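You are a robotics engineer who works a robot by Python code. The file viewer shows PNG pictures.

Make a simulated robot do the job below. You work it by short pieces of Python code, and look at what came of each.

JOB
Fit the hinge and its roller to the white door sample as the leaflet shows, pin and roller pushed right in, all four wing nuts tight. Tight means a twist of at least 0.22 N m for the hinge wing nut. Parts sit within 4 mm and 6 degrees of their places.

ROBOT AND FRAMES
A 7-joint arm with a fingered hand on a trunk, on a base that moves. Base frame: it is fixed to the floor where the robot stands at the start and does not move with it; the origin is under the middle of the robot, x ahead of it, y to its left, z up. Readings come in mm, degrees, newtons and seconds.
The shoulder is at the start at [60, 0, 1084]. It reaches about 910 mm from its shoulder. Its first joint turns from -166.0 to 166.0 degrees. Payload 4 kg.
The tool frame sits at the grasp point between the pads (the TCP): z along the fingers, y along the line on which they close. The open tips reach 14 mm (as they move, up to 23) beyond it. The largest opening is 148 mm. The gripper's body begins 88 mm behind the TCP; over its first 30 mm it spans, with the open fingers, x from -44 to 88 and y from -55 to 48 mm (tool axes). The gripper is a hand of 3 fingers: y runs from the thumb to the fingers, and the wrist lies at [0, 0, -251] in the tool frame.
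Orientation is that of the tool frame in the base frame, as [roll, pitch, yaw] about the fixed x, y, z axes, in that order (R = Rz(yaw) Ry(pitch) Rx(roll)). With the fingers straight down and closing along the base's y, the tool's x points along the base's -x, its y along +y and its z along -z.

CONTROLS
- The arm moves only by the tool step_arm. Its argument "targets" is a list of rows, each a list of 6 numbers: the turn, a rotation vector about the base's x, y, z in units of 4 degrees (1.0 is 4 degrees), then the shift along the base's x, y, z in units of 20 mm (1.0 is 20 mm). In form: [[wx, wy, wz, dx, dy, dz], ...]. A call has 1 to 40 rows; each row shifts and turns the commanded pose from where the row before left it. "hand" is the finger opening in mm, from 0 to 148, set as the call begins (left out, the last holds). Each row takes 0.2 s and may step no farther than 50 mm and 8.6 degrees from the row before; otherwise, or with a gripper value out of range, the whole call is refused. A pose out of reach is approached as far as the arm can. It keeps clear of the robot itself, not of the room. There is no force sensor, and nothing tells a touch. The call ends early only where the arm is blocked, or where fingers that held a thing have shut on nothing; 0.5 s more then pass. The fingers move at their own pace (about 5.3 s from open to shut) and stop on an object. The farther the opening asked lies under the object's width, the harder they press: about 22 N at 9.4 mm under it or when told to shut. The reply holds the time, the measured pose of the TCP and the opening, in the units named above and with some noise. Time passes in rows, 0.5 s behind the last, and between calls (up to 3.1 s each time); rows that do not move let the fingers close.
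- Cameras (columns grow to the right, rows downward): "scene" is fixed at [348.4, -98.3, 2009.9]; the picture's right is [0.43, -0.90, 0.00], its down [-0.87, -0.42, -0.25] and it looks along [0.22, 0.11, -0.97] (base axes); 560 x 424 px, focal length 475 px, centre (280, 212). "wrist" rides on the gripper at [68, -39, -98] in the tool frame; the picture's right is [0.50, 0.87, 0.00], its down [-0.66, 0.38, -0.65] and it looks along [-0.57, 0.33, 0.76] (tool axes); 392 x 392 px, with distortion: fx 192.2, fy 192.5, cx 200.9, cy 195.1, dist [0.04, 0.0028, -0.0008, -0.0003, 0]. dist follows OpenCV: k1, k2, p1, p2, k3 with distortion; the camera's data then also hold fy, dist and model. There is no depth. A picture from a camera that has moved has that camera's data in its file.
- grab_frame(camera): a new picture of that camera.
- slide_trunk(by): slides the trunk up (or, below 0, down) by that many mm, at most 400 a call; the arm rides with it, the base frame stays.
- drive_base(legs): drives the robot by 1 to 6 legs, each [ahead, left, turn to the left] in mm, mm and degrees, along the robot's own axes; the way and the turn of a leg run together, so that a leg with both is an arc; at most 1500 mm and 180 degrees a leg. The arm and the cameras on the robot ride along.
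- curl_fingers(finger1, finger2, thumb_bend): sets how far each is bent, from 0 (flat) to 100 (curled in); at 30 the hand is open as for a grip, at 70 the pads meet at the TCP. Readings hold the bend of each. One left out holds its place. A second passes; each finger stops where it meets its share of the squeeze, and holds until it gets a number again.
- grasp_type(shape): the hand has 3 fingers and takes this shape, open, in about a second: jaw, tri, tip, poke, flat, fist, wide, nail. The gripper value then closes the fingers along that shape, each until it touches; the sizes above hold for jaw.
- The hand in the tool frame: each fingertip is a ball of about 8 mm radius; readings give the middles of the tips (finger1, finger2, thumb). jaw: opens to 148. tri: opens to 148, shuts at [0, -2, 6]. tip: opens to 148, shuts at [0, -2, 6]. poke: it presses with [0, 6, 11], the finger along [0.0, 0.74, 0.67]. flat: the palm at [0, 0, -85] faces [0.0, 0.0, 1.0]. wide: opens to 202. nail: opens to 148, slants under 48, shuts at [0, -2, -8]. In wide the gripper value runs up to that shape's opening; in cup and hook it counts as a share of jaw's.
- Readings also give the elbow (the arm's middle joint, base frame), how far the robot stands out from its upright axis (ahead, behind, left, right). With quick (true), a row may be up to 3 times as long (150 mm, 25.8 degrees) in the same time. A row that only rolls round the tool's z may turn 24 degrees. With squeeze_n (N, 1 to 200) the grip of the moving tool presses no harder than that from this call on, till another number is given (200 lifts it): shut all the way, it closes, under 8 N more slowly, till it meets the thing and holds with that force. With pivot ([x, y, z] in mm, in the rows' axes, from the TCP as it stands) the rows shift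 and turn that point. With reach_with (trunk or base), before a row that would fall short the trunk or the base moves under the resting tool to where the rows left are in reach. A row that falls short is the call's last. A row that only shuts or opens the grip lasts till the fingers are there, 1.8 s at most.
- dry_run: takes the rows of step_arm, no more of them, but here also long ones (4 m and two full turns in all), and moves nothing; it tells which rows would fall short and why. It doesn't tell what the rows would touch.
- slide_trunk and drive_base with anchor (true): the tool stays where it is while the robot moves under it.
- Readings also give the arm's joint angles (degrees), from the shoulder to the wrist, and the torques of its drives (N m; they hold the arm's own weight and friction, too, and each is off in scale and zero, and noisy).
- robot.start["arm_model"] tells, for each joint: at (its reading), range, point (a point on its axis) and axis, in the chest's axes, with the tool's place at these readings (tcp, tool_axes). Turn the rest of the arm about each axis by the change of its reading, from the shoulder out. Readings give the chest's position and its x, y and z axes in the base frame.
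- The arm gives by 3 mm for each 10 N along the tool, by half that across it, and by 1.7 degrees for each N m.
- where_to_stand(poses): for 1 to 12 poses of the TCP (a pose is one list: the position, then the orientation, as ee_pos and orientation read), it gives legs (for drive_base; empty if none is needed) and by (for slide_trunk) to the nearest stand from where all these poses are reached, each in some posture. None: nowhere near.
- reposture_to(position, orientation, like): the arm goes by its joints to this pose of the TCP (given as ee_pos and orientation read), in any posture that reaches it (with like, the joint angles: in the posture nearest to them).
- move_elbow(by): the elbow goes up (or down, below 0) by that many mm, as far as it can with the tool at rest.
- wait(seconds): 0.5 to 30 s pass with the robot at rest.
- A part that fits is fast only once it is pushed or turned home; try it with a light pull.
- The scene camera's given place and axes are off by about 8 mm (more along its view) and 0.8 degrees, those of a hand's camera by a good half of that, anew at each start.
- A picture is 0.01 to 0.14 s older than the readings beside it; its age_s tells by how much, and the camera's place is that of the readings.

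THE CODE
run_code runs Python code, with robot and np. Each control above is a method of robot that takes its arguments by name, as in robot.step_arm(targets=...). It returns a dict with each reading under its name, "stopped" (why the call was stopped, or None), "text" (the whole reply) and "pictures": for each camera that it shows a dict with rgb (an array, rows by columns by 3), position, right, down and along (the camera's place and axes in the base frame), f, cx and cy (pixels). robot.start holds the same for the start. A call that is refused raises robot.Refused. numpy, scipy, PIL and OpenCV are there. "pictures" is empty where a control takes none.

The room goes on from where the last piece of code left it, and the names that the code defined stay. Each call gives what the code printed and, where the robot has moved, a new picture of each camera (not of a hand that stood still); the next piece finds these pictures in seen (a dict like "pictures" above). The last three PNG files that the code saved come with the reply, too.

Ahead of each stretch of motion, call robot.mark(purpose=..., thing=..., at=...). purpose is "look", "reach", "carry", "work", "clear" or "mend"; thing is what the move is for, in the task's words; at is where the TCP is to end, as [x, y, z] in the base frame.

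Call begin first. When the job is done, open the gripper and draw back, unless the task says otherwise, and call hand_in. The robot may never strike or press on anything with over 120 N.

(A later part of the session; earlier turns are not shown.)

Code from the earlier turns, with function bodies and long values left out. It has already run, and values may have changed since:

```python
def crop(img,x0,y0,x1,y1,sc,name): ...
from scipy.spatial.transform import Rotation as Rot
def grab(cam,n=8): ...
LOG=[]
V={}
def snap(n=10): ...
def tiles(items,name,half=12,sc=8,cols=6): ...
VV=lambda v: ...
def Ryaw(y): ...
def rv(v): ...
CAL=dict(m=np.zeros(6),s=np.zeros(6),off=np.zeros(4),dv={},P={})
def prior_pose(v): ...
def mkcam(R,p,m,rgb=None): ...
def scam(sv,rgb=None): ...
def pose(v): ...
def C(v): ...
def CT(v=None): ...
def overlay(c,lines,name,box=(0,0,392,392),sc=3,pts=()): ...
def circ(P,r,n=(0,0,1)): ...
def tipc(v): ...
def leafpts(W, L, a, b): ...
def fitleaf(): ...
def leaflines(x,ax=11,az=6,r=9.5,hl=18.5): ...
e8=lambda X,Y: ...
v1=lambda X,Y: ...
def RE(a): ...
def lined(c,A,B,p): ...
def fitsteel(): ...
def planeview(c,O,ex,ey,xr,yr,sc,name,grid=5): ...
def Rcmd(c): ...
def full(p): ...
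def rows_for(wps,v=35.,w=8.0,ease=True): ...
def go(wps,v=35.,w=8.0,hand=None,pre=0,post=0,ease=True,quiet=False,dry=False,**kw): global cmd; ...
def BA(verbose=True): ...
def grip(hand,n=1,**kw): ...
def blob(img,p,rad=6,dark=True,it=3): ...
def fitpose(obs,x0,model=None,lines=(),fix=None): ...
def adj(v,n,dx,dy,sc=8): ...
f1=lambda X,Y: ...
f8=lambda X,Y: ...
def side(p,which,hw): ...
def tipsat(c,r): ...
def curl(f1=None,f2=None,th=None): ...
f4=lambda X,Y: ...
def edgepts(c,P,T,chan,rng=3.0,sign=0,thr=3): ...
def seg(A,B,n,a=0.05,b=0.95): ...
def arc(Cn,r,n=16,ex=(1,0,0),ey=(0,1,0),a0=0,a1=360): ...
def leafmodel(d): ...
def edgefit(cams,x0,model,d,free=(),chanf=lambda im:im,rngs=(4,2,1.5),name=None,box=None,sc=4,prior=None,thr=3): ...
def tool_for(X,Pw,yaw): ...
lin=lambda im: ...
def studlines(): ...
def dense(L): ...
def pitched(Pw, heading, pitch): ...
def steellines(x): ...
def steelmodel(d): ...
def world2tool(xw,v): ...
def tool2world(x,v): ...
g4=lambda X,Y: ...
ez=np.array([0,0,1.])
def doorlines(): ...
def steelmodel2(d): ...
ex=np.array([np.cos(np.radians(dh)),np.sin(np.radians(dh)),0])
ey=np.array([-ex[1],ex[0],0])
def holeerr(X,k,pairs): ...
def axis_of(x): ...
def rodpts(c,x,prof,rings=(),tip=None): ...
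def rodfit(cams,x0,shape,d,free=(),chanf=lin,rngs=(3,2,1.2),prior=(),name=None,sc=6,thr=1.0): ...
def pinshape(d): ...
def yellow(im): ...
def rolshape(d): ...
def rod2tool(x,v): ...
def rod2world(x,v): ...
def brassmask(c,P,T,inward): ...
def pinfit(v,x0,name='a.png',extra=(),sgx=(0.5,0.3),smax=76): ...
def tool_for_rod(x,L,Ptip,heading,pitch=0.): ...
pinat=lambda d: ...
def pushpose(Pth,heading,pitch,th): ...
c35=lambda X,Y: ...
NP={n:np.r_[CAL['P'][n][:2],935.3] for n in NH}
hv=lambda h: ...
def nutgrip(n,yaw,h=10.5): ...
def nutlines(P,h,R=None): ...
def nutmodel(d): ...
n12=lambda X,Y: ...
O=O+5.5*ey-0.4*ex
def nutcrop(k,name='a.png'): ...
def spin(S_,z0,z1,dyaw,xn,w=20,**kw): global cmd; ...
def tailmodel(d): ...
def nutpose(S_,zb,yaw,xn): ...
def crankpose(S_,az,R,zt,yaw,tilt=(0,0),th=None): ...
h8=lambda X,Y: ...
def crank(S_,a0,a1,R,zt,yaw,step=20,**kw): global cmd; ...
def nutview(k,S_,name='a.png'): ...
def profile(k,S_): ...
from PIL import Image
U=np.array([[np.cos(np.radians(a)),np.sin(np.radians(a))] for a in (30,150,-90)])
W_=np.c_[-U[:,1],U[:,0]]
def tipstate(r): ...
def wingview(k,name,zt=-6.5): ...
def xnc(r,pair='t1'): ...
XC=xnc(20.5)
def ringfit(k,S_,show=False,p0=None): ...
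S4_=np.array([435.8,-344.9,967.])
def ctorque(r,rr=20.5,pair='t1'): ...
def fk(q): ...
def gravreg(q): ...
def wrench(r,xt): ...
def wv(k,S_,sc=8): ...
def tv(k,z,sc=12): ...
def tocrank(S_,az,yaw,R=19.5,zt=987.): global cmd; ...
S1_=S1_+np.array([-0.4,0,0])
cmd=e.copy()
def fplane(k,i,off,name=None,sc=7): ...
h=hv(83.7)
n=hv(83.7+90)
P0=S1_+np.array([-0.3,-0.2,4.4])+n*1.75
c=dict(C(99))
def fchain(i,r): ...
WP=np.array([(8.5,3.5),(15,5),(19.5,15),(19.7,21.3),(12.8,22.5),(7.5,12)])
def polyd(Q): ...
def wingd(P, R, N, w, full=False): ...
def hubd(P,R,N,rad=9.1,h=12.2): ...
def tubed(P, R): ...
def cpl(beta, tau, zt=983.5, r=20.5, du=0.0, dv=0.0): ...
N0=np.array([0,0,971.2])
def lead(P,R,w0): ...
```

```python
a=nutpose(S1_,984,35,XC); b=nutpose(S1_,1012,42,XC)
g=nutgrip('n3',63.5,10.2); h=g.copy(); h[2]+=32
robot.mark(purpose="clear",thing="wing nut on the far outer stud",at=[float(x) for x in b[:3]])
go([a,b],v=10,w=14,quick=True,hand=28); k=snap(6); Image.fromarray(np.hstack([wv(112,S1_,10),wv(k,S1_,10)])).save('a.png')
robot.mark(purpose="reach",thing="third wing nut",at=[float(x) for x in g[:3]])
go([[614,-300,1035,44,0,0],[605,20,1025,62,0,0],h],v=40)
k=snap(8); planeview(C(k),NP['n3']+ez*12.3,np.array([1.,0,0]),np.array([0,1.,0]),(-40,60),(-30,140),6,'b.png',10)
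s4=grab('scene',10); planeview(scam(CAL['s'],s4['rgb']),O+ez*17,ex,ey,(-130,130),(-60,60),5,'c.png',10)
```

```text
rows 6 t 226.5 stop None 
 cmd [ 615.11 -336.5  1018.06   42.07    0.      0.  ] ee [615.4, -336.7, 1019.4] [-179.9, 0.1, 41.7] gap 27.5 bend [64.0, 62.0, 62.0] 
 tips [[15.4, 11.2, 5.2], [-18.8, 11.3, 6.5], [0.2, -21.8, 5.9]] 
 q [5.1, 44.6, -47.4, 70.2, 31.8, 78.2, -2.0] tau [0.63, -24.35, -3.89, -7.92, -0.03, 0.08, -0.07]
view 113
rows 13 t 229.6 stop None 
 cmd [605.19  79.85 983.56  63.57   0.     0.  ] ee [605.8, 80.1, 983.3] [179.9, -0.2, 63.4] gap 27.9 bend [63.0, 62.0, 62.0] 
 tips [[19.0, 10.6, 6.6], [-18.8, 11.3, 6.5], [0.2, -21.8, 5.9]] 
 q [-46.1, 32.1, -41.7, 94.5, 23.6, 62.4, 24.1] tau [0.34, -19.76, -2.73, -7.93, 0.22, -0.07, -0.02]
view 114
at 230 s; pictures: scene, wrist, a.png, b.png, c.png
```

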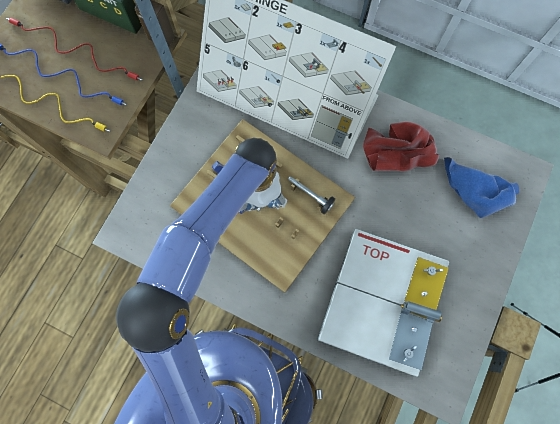

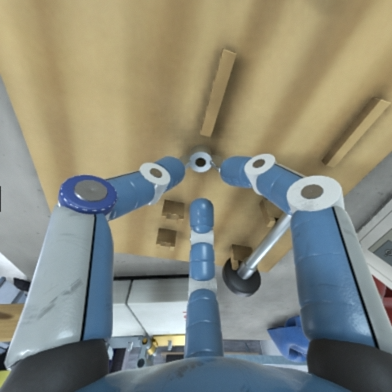

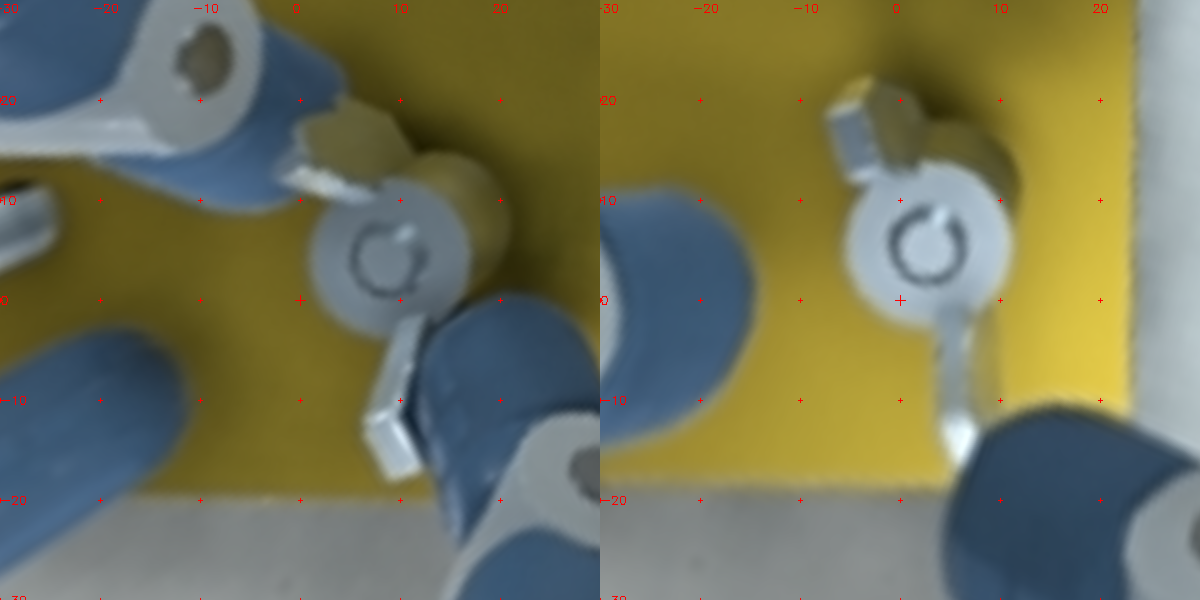

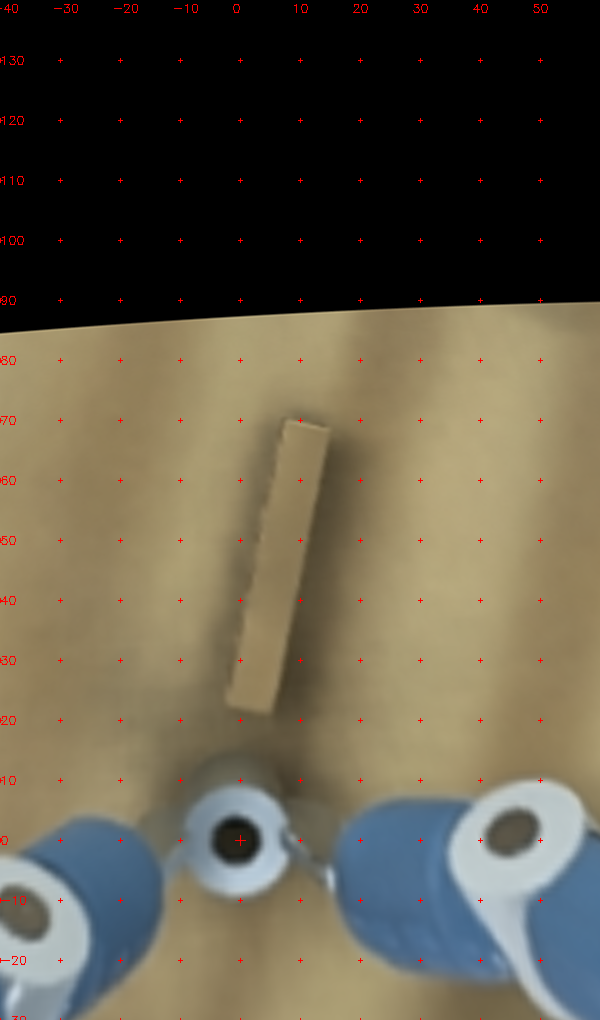

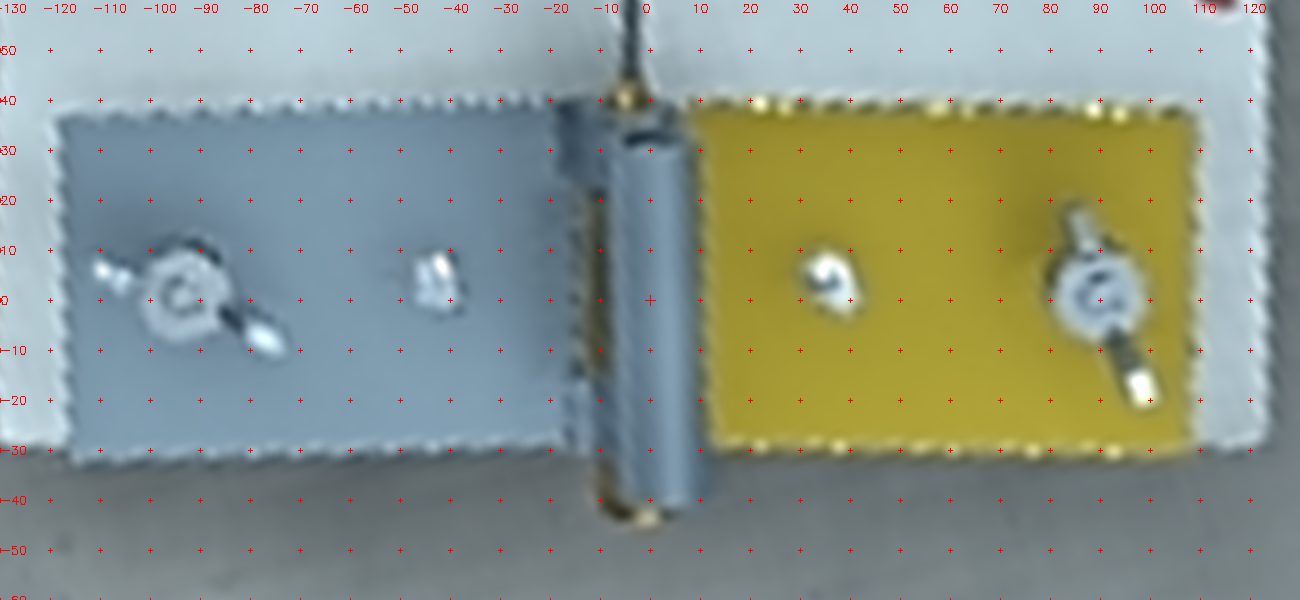

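```python
NP['n3']=np.array([604.9,80.2,935.3])
g=nutgrip('n3',63.5,10.0)
go([g],v=10)
grip(0,squeeze_n=8)
k1=snap(8); print(blob(V[k1]['rgb'],[201.5,187],9))
S2_=np.array([567.3,-331.6,967.]); XN2=np.array([-0.7,0.3,17.3])
hov=nutpose(S2_,999,33.45,XN2)
robot.mark(purpose="carry",thing="third wing nut to the far inner stud",at=[float(x) for x in nutpose(S2_,972.6,33.45,XN2)[:3]])
if LOG[-1]['finger_gap']>9:
    a=cmd.copy(); a[2]+=28
    go([a,[600,30,1020,60,0,0],[574,-280,1030,36,0,0],hov],v=38)
    k=snap(10); Image.fromarray(np.vstack([np.hstack([tv(93,-5),tv(k,-5)]),np.hstack([tv(93,5),tv(k,5)])])).save('a.png')
    planeview(C(k),S2_+ez*4.2,ex,ey,(-40,80),(-40,40),10,'b.png',5)
```

```text
rows 4 t 230.7 stop None 
 cmd [604.59  80.15 951.36  63.57   0.     0.  ] ee [604.7, 78.7, 951.3] [179.9, -0.1, 63.4] gap 28.2 bend [63.0, 63.0, 62.0] 
 tips [[19.0, 10.6, 6.6], [-18.8, 11.3, 6.5], [0.2, -21.8, 5.9]] 
 q [-45.9, 35.0, -41.4, 96.7, 26.4, 58.4, 22.0] tau [-0.44, -17.59, -1.82, -7.21, 0.52, 0.02, 0.0]
rows 1 t 232.2 stop None 
 cmd [604.59  80.15 951.36  63.57   0.     0.  ] ee [604.8, 78.5, 951.1] [179.9, 0.1, 63.5] gap 14.9 bend [68.0, 65.0, 66.0] 
 tips [[11.0, 5.0, 5.4], [-13.9, 7.8, 6.0], [-0.1, -14.5, 4.8]] 
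 q [-46.0, 35.0, -41.5, 96.7, 26.3, 58.4, 22.1] tau [-1.28, -19.19, -1.8, -7.0, 0.68, 0.03, -0.03]
view 115
[200.67 191.24]
rows 15 t 235.7 stop None 
 cmd [ 567.41 -331.02 1016.36   33.52    0.      0.  ] ee [570.1, -332.7, 1017.6] [-179.8, 0.2, 33.8] gap 14.9 bend [68.0, 65.0, 66.0] 
 tips [[11.0, 5.0, 5.4], [-14.8, 8.6, 6.7], [-0.1, -14.5, 4.8]] 
 q [1.1, 38.6, -50.7, 82.9, 30.2, 73.0, 1.6] tau [-0.93, -21.58, -3.85, -7.84, 0.06, 0.01, -0.03]
view 116
at 236 s; pictures: scene, wrist, a.png, b.png
```

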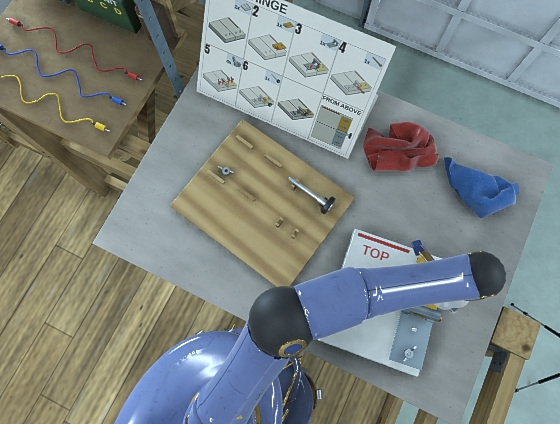

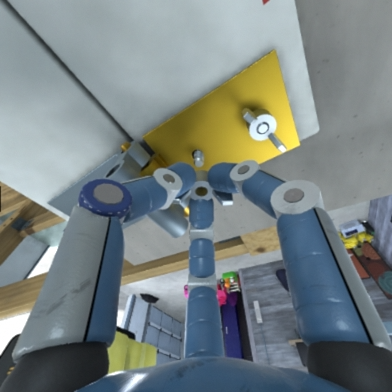

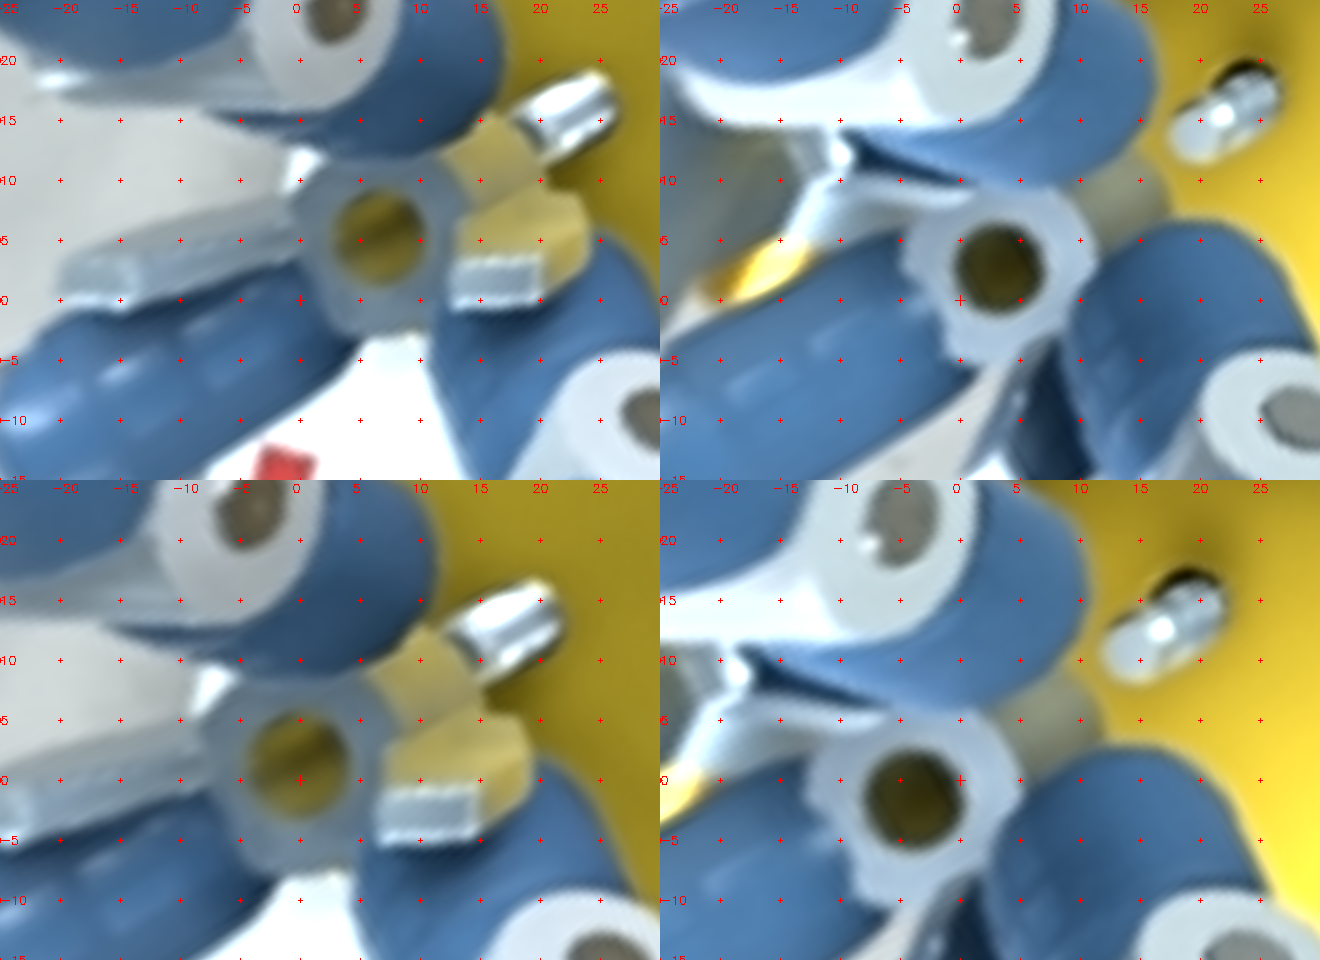

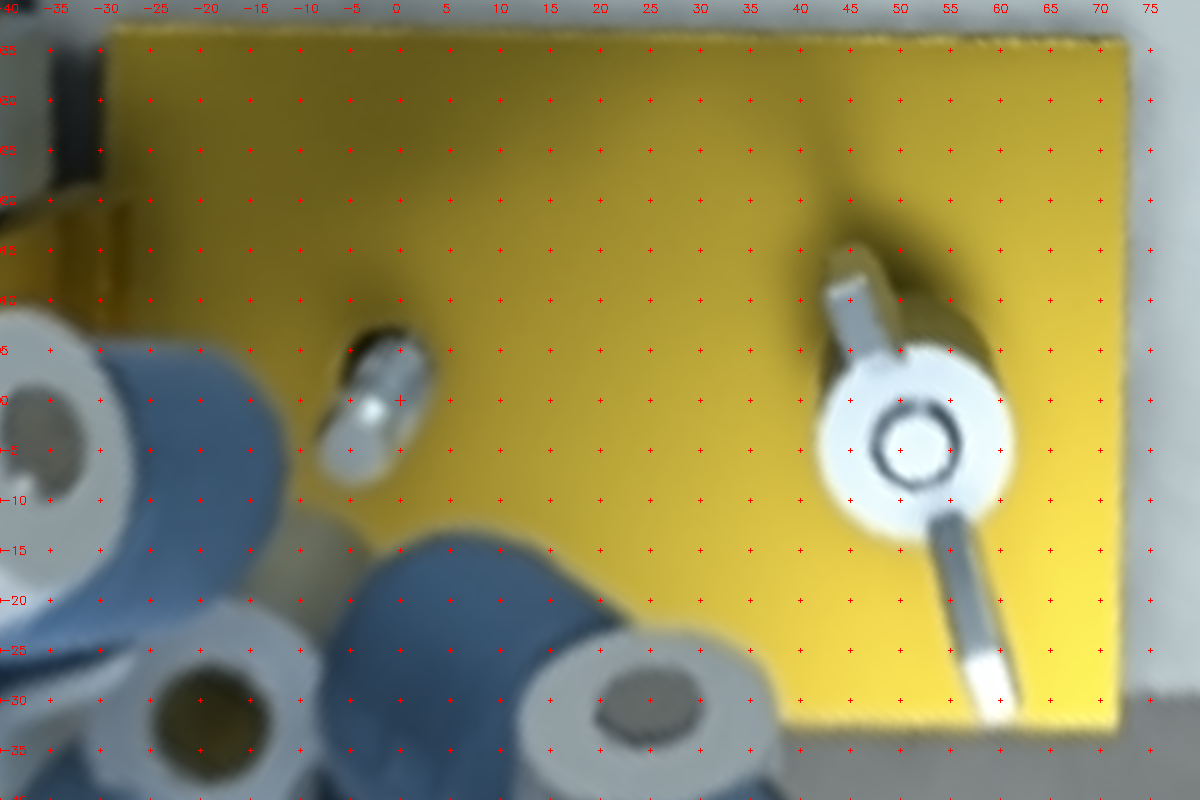

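```python
XN2=np.array([0.6-3.6,-1.95+2.85,16.8])
tgt=cmd[:2]+np.array([0.0,4.6]); c_=cmd+CAL['off']; c_[:2]=tgt+CAL['off'][:2]
S2_=np.r_[(c_[:3]+Rcmd(c_)@XN2)[:2],967.]; print(S2_)
# clearance to the tube at the final pose
def loc(P,S_,sg): Q=P-np.r_[S_[:2],0]; return np.c_[sg*Q@ex,sg*Q@ey,Q[:,2]]
def clear(c,rs,S_,sg,wo=None):
    c=np.array(c)+CAL['off']; o=[]
    for i,r_ in enumerate(rs):
        P,Rr=fchain(i,r_); Pw=P@Rcmd(c).T+c[:3]; P=loc(Pw,S_,sg)
        o.append([tubed(P,Rr)]+[min(wingd(Pw,Rr,N,w),hubd(Pw,Rr,N)) for N,w in NUTS])
    return np.round(o,1)
NUTS=[(np.r_[S4_[:2],971.2],-16),(np.r_[S1_[:2],971.2],-65)]
for y_ in (33.45,37,40): print(y_,clear(nutpose(S2_,972.6,y_,XN2),(12,17,14.5),S2_,-1).tolist())
r=go([nutpose(S2_,991,37,XN2),nutpose(S2_,980.5,37,XN2)],v=6); print(wrench(r,XN2))
k=snap(8); Image.fromarray(np.vstack([np.hstack([tv(116,5),tv(k,5)]),np.hstack([tv(94,5),tv(k,-5)])])).save('a.png')
```

```text
[ 565.71 -328.77  967.  ]
33.45 [[36.5, 118.6, 13.7], [4.4, 89.4, 43.0], [7.2, 99.1, 41.1]]
37 [[36.4, 118.5, 13.3], [6.2, 91.6, 42.3], [5.2, 97.1, 42.0]]
40 [[36.2, 118.4, 13.1], [7.7, 93.3, 41.7], [3.6, 95.3, 42.8]]
rows 5 t 237.1 stop None 
 cmd [ 567.26 -326.3   997.36   37.07    0.      0.  ] ee [569.2, -327.7, 997.9] [-179.9, 0.2, 37.1] gap 14.9 bend [68.0, 65.0, 66.0] 
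 tips [[11.0, 5.0, 5.4], [-14.8, 8.6, 6.7], [-0.1, -14.5, 4.8]] 
 q [0.6, 38.6, -49.4, 85.9, 30.1, 69.7, -1.5] tau [-0.45, -21.64, -3.81, -8.15, 0.09, 0.04, -0.03]
[ 0.16  0.16  0.7  -0.01  0.01  0.01]
view 117
at 237 s; pictures: scene, wrist, a.png
```

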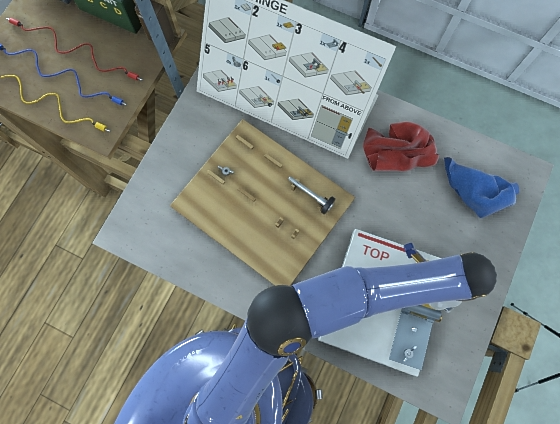

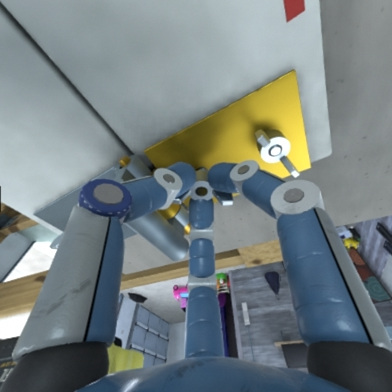

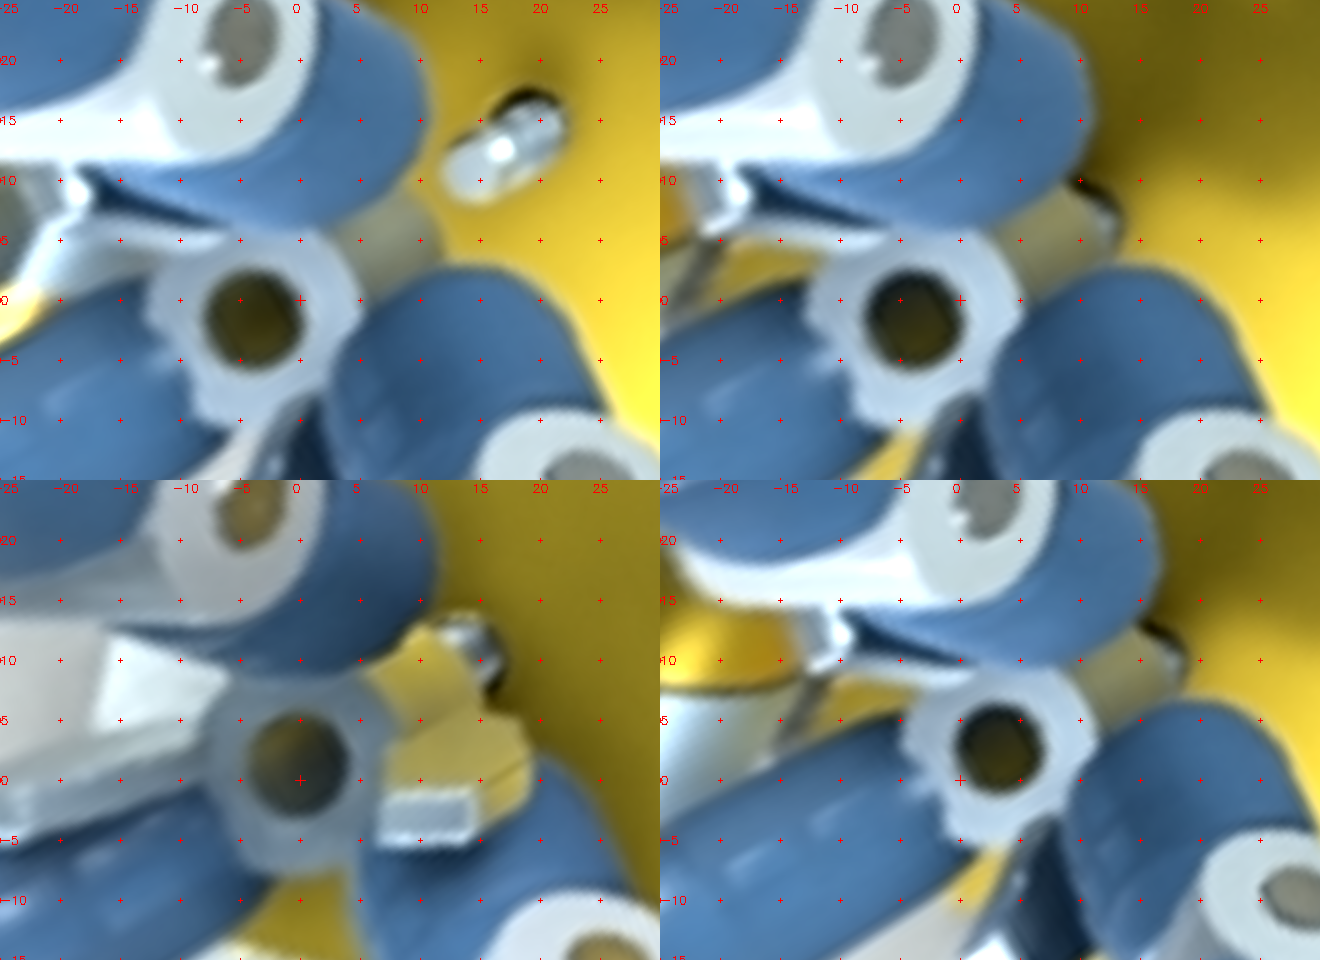

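```python
r=go([nutpose(S2_,973.0,38,XN2),nutpose(S2_,972.5,33,XN2)],v=3,w=6); print(wrench(r,XN2)); k=snap(8)
Image.fromarray(np.vstack([np.hstack([tv(117,5),tv(k,5)]),np.hstack([tv(96,5),tv(k,-5)])])).save('a.png'); print(ringfit(k,S2_),ringfit(96,S1_))
```

```text
rows 4 t 238.3 stop None 
 cmd [ 567.43 -326.43  989.36   33.07    0.      0.  ] ee [567.7, -326.6, 994.9] [179.8, 0.0, 33.2] gap 15.3 bend [68.0, 66.0, 66.0] 
 tips [[12.1, 5.0, 4.7], [-13.9, 8.3, 4.5], [-0.1, -14.5, 4.8]] 
 q [-0.6, 39.4, -51.3, 86.7, 31.9, 69.1, 1.1] tau [0.32, -15.16, -2.7, -3.77, -0.11, -0.06, 0.0]
[ -0.73  -1.09 -13.56   0.01  -0.01  -0.03]
view 118
(np.float64(0.2231841406668547), array([-1.36, -2.95,  5.21,  4.55,  3.11,  0.56]), array([113.23,  43.47,  36.68])) (np.float64(0.20790156246433808), array([1.35, 0.42, 4.09, 4.26, 3.09, 0.56]), array([96.07, 35.25, 48.1 ]))
at 238 s; pictures: scene, wrist, a.png
```

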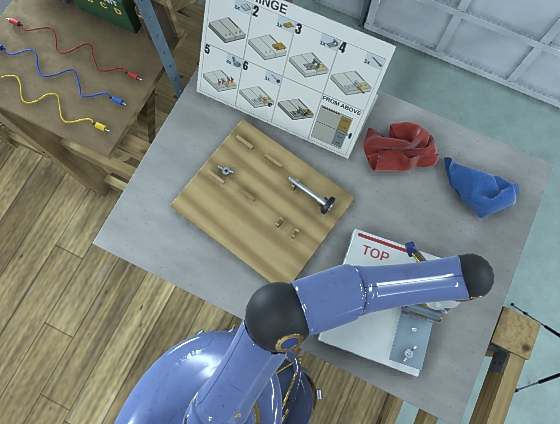

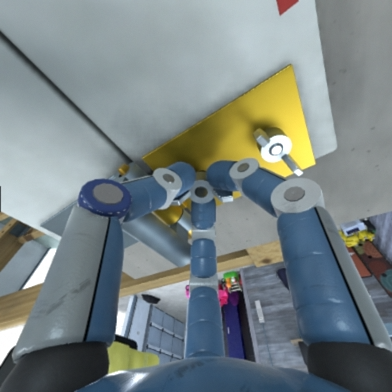

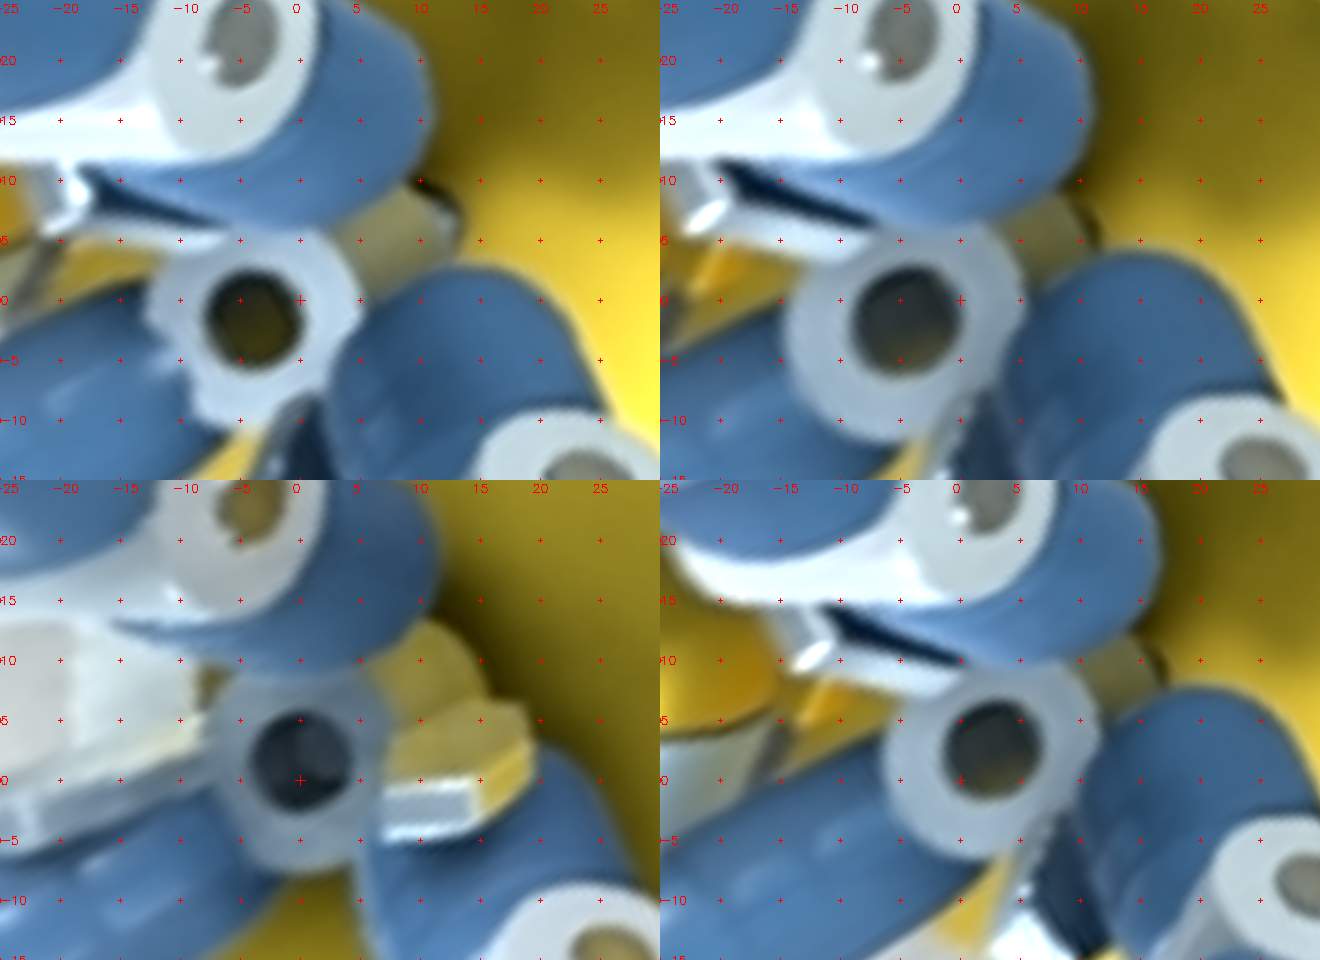

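```python
S2_=S2_+2.2*hv(245)
robot.mark(purpose="mend",thing="third wing nut on the far inner stud",at=[float(x) for x in nutpose(S2_,972.6,35,XN2)[:3]])
r=go([nutpose(S2_,977.2,35,XN2)],v=3,w=6); print(wrench(r,XN2)); k=snap(8)
Image.fromarray(np.vstack([np.hstack([tv(117,5),tv(118,5)]),np.hstack([tv(96,5),tv(k,5)])])).save('a.png')
```

```text
rows 3 t 239.3 stop None 
 cmd [ 566.41 -328.36  994.06   35.07    0.      0.  ] ee [567.2, -328.4, 995.6] [179.9, 0.0, 34.9] gap 16.3 bend [68.0, 66.0, 66.0] 
 tips [[10.9, 7.1, 5.0], [-15.1, 7.0, 4.8], [-0.1, -14.5, 4.8]] 
 q [0.1, 39.2, -50.7, 86.3, 31.6, 69.4, -0.7] tau [1.72, -18.17, -3.68, -6.88, -0.31, -0.05, 0.0]
[-0.96 -1.35 -4.7   0.01  0.01 -0.02]
view 119
at 239 s; pictures: scene, wrist, a.png
```

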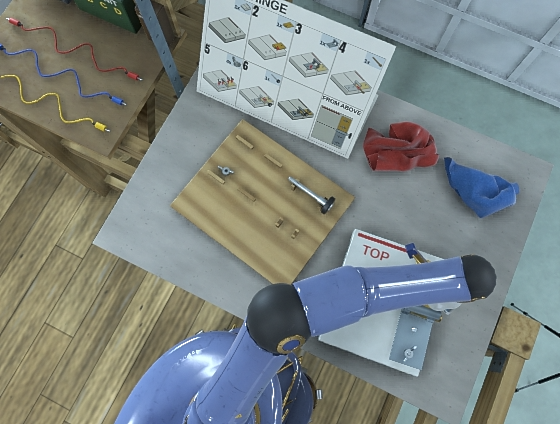

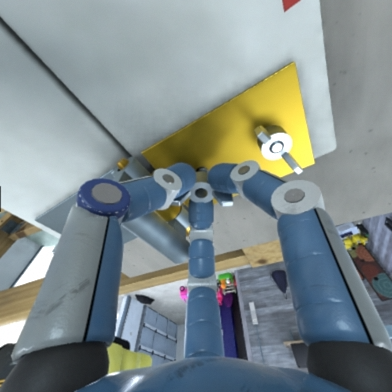

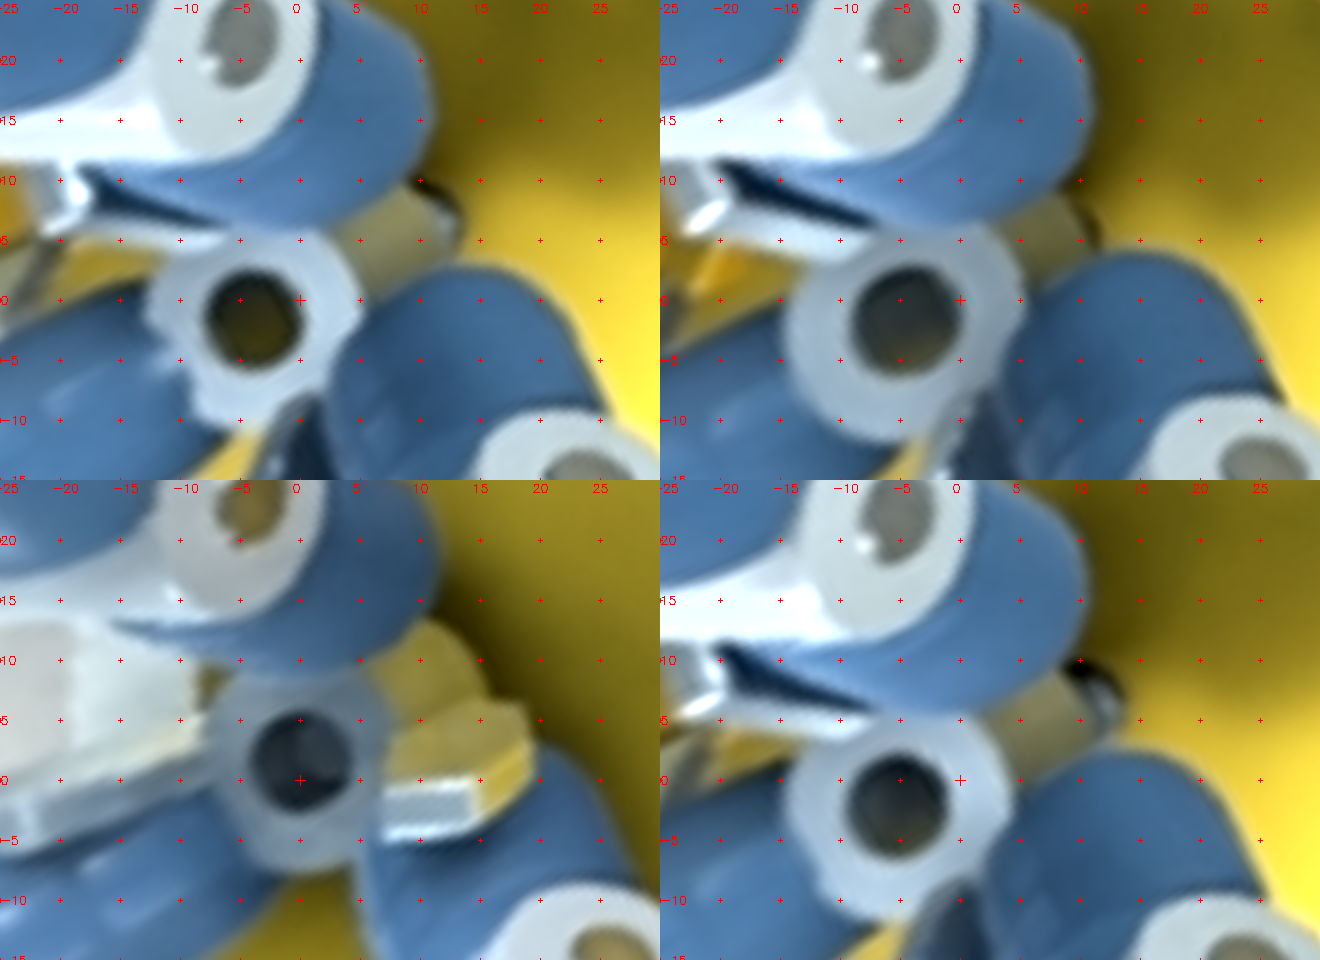

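```python
def pv(k,z,xr,yr,sc): return np.uint8(np.clip(planeview(C(k),np.r_[S2_[:2],z],ex,ey,xr,yr,sc,None,5),0,255))
Image.fromarray(np.vstack([np.hstack([pv(k,971.2,(-35,80),(-40,42),7) for k in kk]) for kk in ((116,117),(118,119))])).save('a.png')
def tv2(k,z):
    c=dict(CT(k)); c['rgb']=(c['rgb']-10)*1.7
    return np.uint8(np.clip(planeview(c,np.array([0,0,z]),np.array([.866,-.5,0]),np.array([-.5,-.866,0]),(-18,28),(-12,12),16,None,2),0,255))
Image.fromarray(np.vstack([np.hstack([tv2(k,5) for k in kk]) for kk in ((93,94),(116,117),(118,119))])).save('b.png')
```

```text
at 239 s; pictures: a.png, b.png
```

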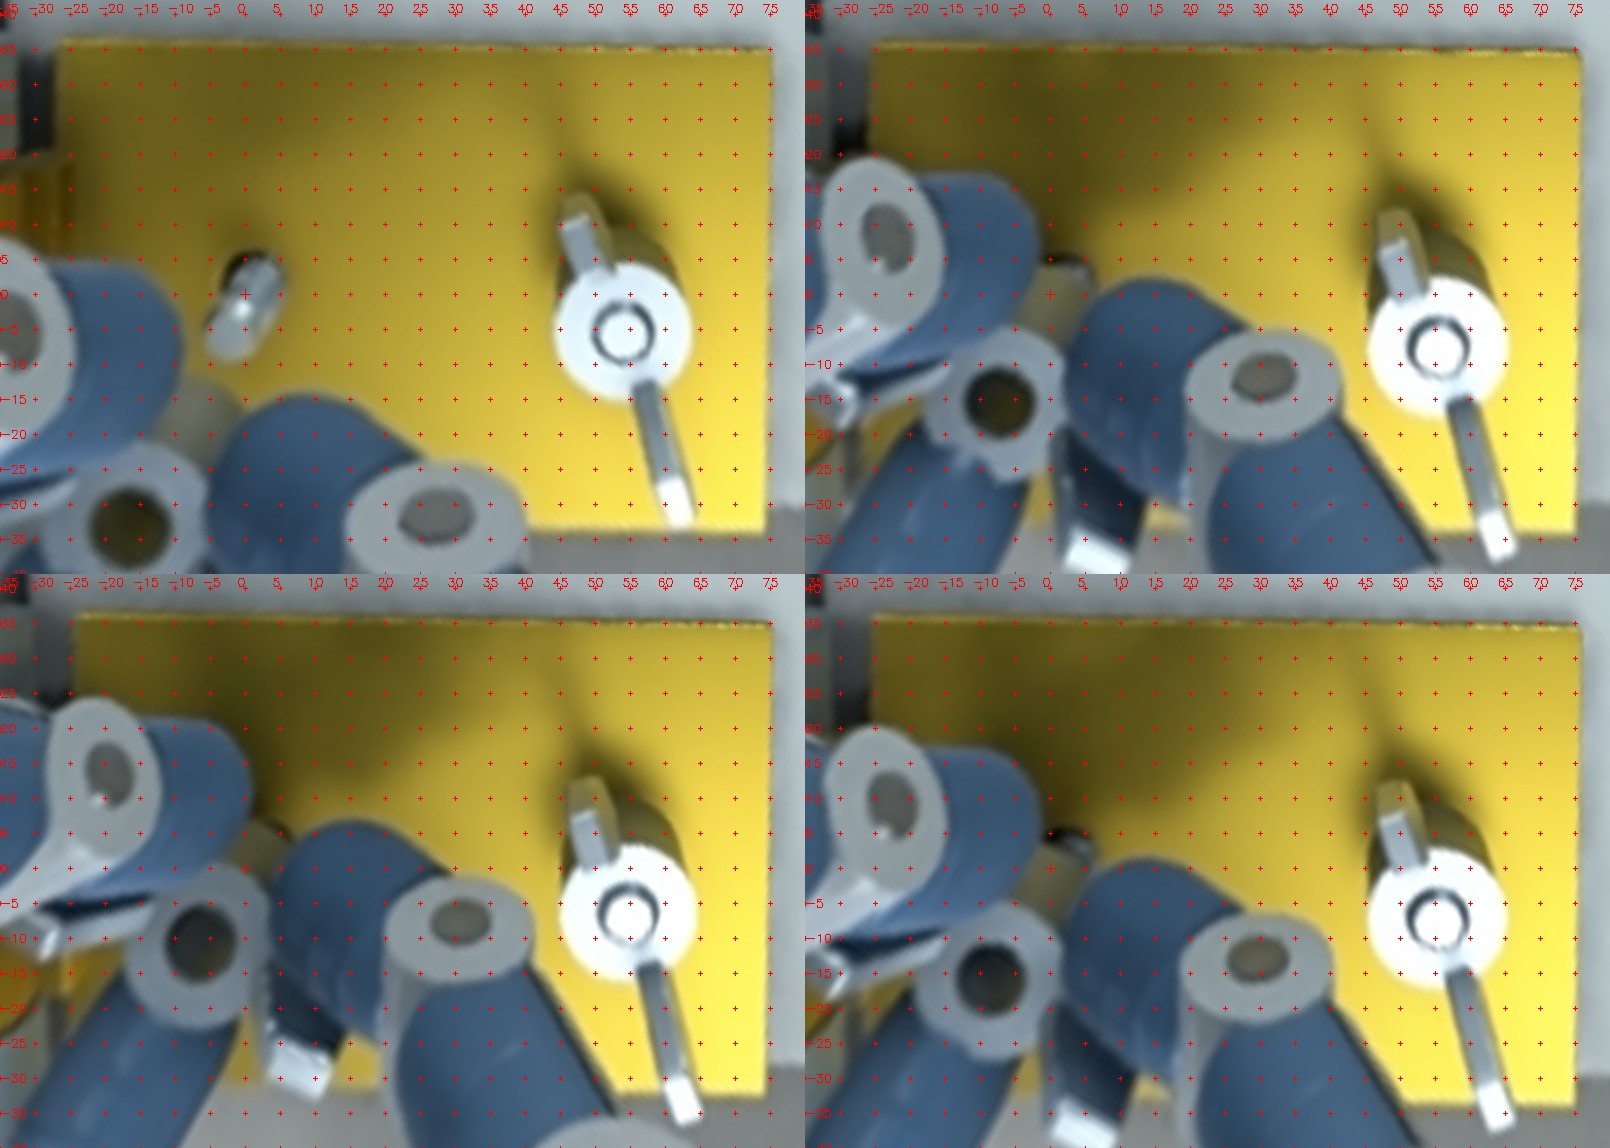

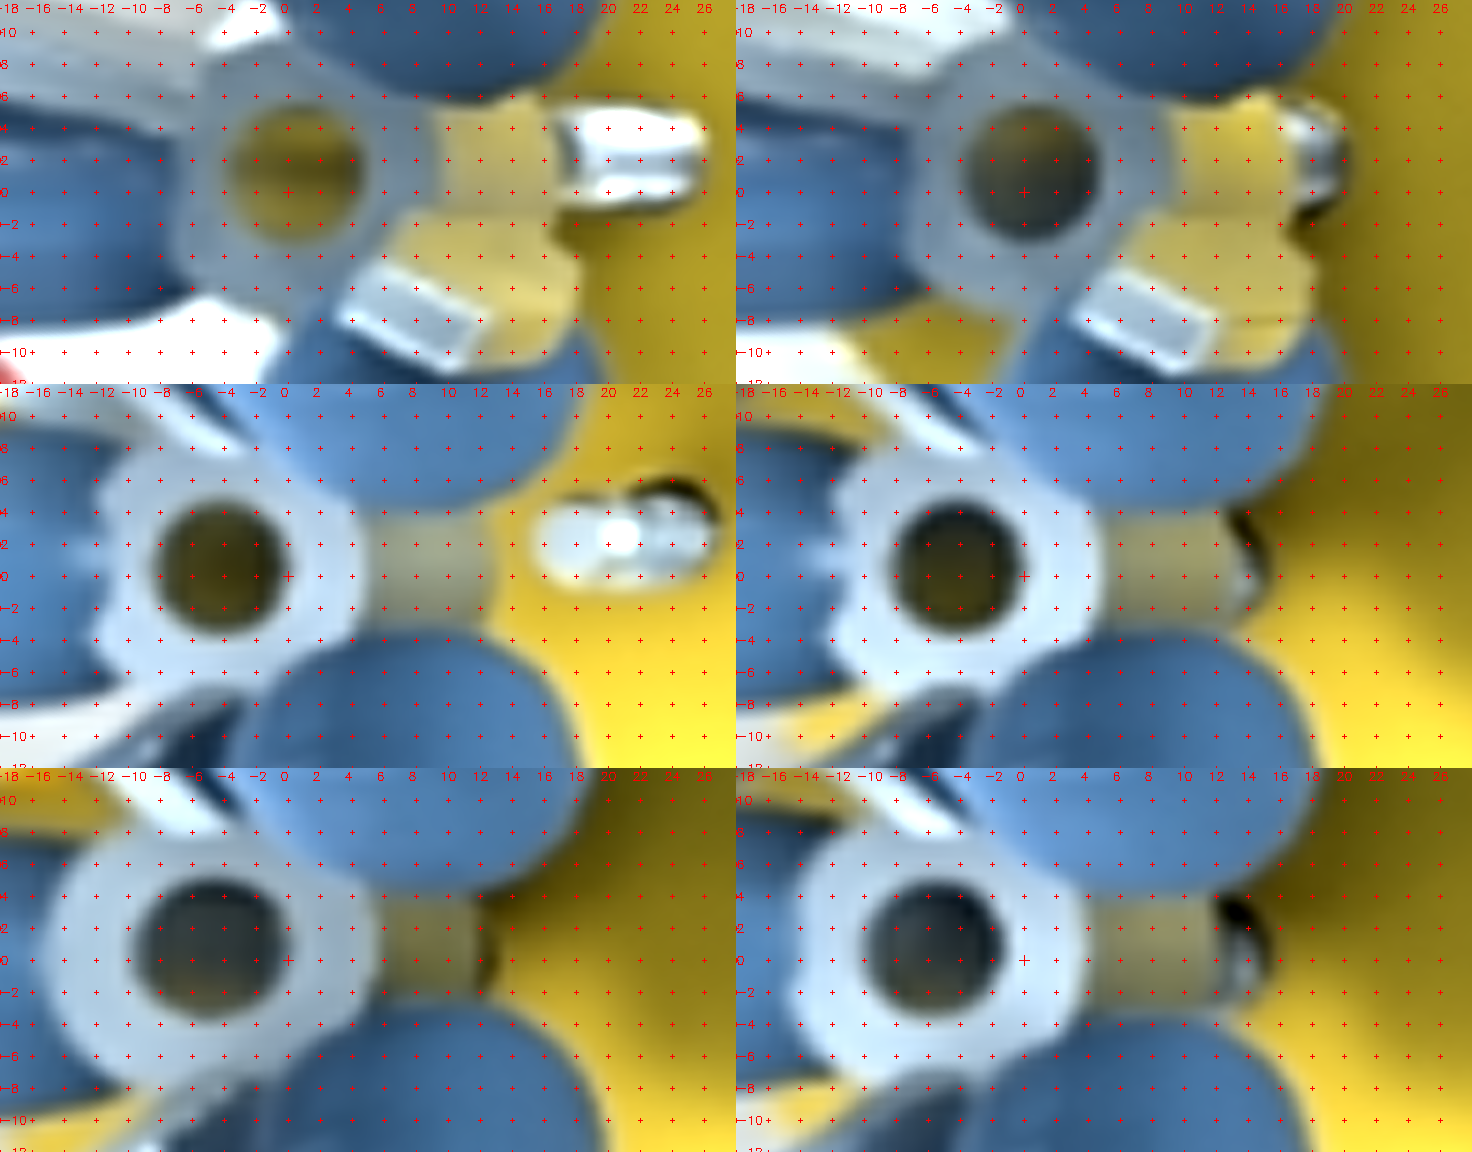

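```python
S2_=S2_+np.array([1.4,-0.1,0])
r=go([nutpose(S2_,977.8,36,XN2),nutpose(S2_,975.8,37,XN2)],v=2,w=6); w=wrench(r,XN2); print(w); ka=snap(8); k=ka
if w[2]>-3.5:
    r=go([nutpose(S2_,972.2,37,XN2),nutpose(S2_,971.8,33,XN2)],v=3,w=6); print(wrench(r,XN2)); k=snap(8)
Image.fromarray(np.vstack([np.hstack([tv2(j,5) for j in kk]) for kk in ((119,96),(ka,k))])).save('b.png')
```

```text
rows 3 t 240.2 stop None 
 cmd [ 567.73 -328.39  992.66   37.07    0.      0.  ] ee [567.3, -328.1, 993.9] [179.9, -0.1, 36.9] gap 16.0 bend [68.0, 65.0, 66.0] 
 tips [[10.9, 7.1, 5.0], [-14.8, 7.8, 6.6], [-0.4, -12.9, 3.4]] 
 q [0.6, 39.4, -50.1, 86.2, 31.4, 69.2, -2.6] tau [-0.16, -20.78, -3.69, -7.64, 0.13, -0.01, -0.02]
[ 0.31 -0.03 -1.21 -0.    0.   -0.  ]
view 120
rows 3 t 241.2 stop None 
 cmd [ 567.9  -328.53  988.66   33.07    0.      0.  ] ee [569.9, -329.0, 988.1] [180.0, 0.0, 32.8] gap 15.9 bend [68.0, 65.0, 66.0] 
 tips [[10.9, 7.1, 5.0], [-14.8, 7.8, 6.6], [-0.4, -12.9, 3.4]] 
 q [0.2, 39.9, -50.6, 86.6, 32.1, 68.8, 1.0] tau [-0.62, -22.29, -3.99, -7.8, 0.07, -0.01, -0.01]
[ 0.15  0.05  0.63 -0.01  0.01 -0.01]
view 121
at 241 s; pictures: scene, wrist, b.png
```

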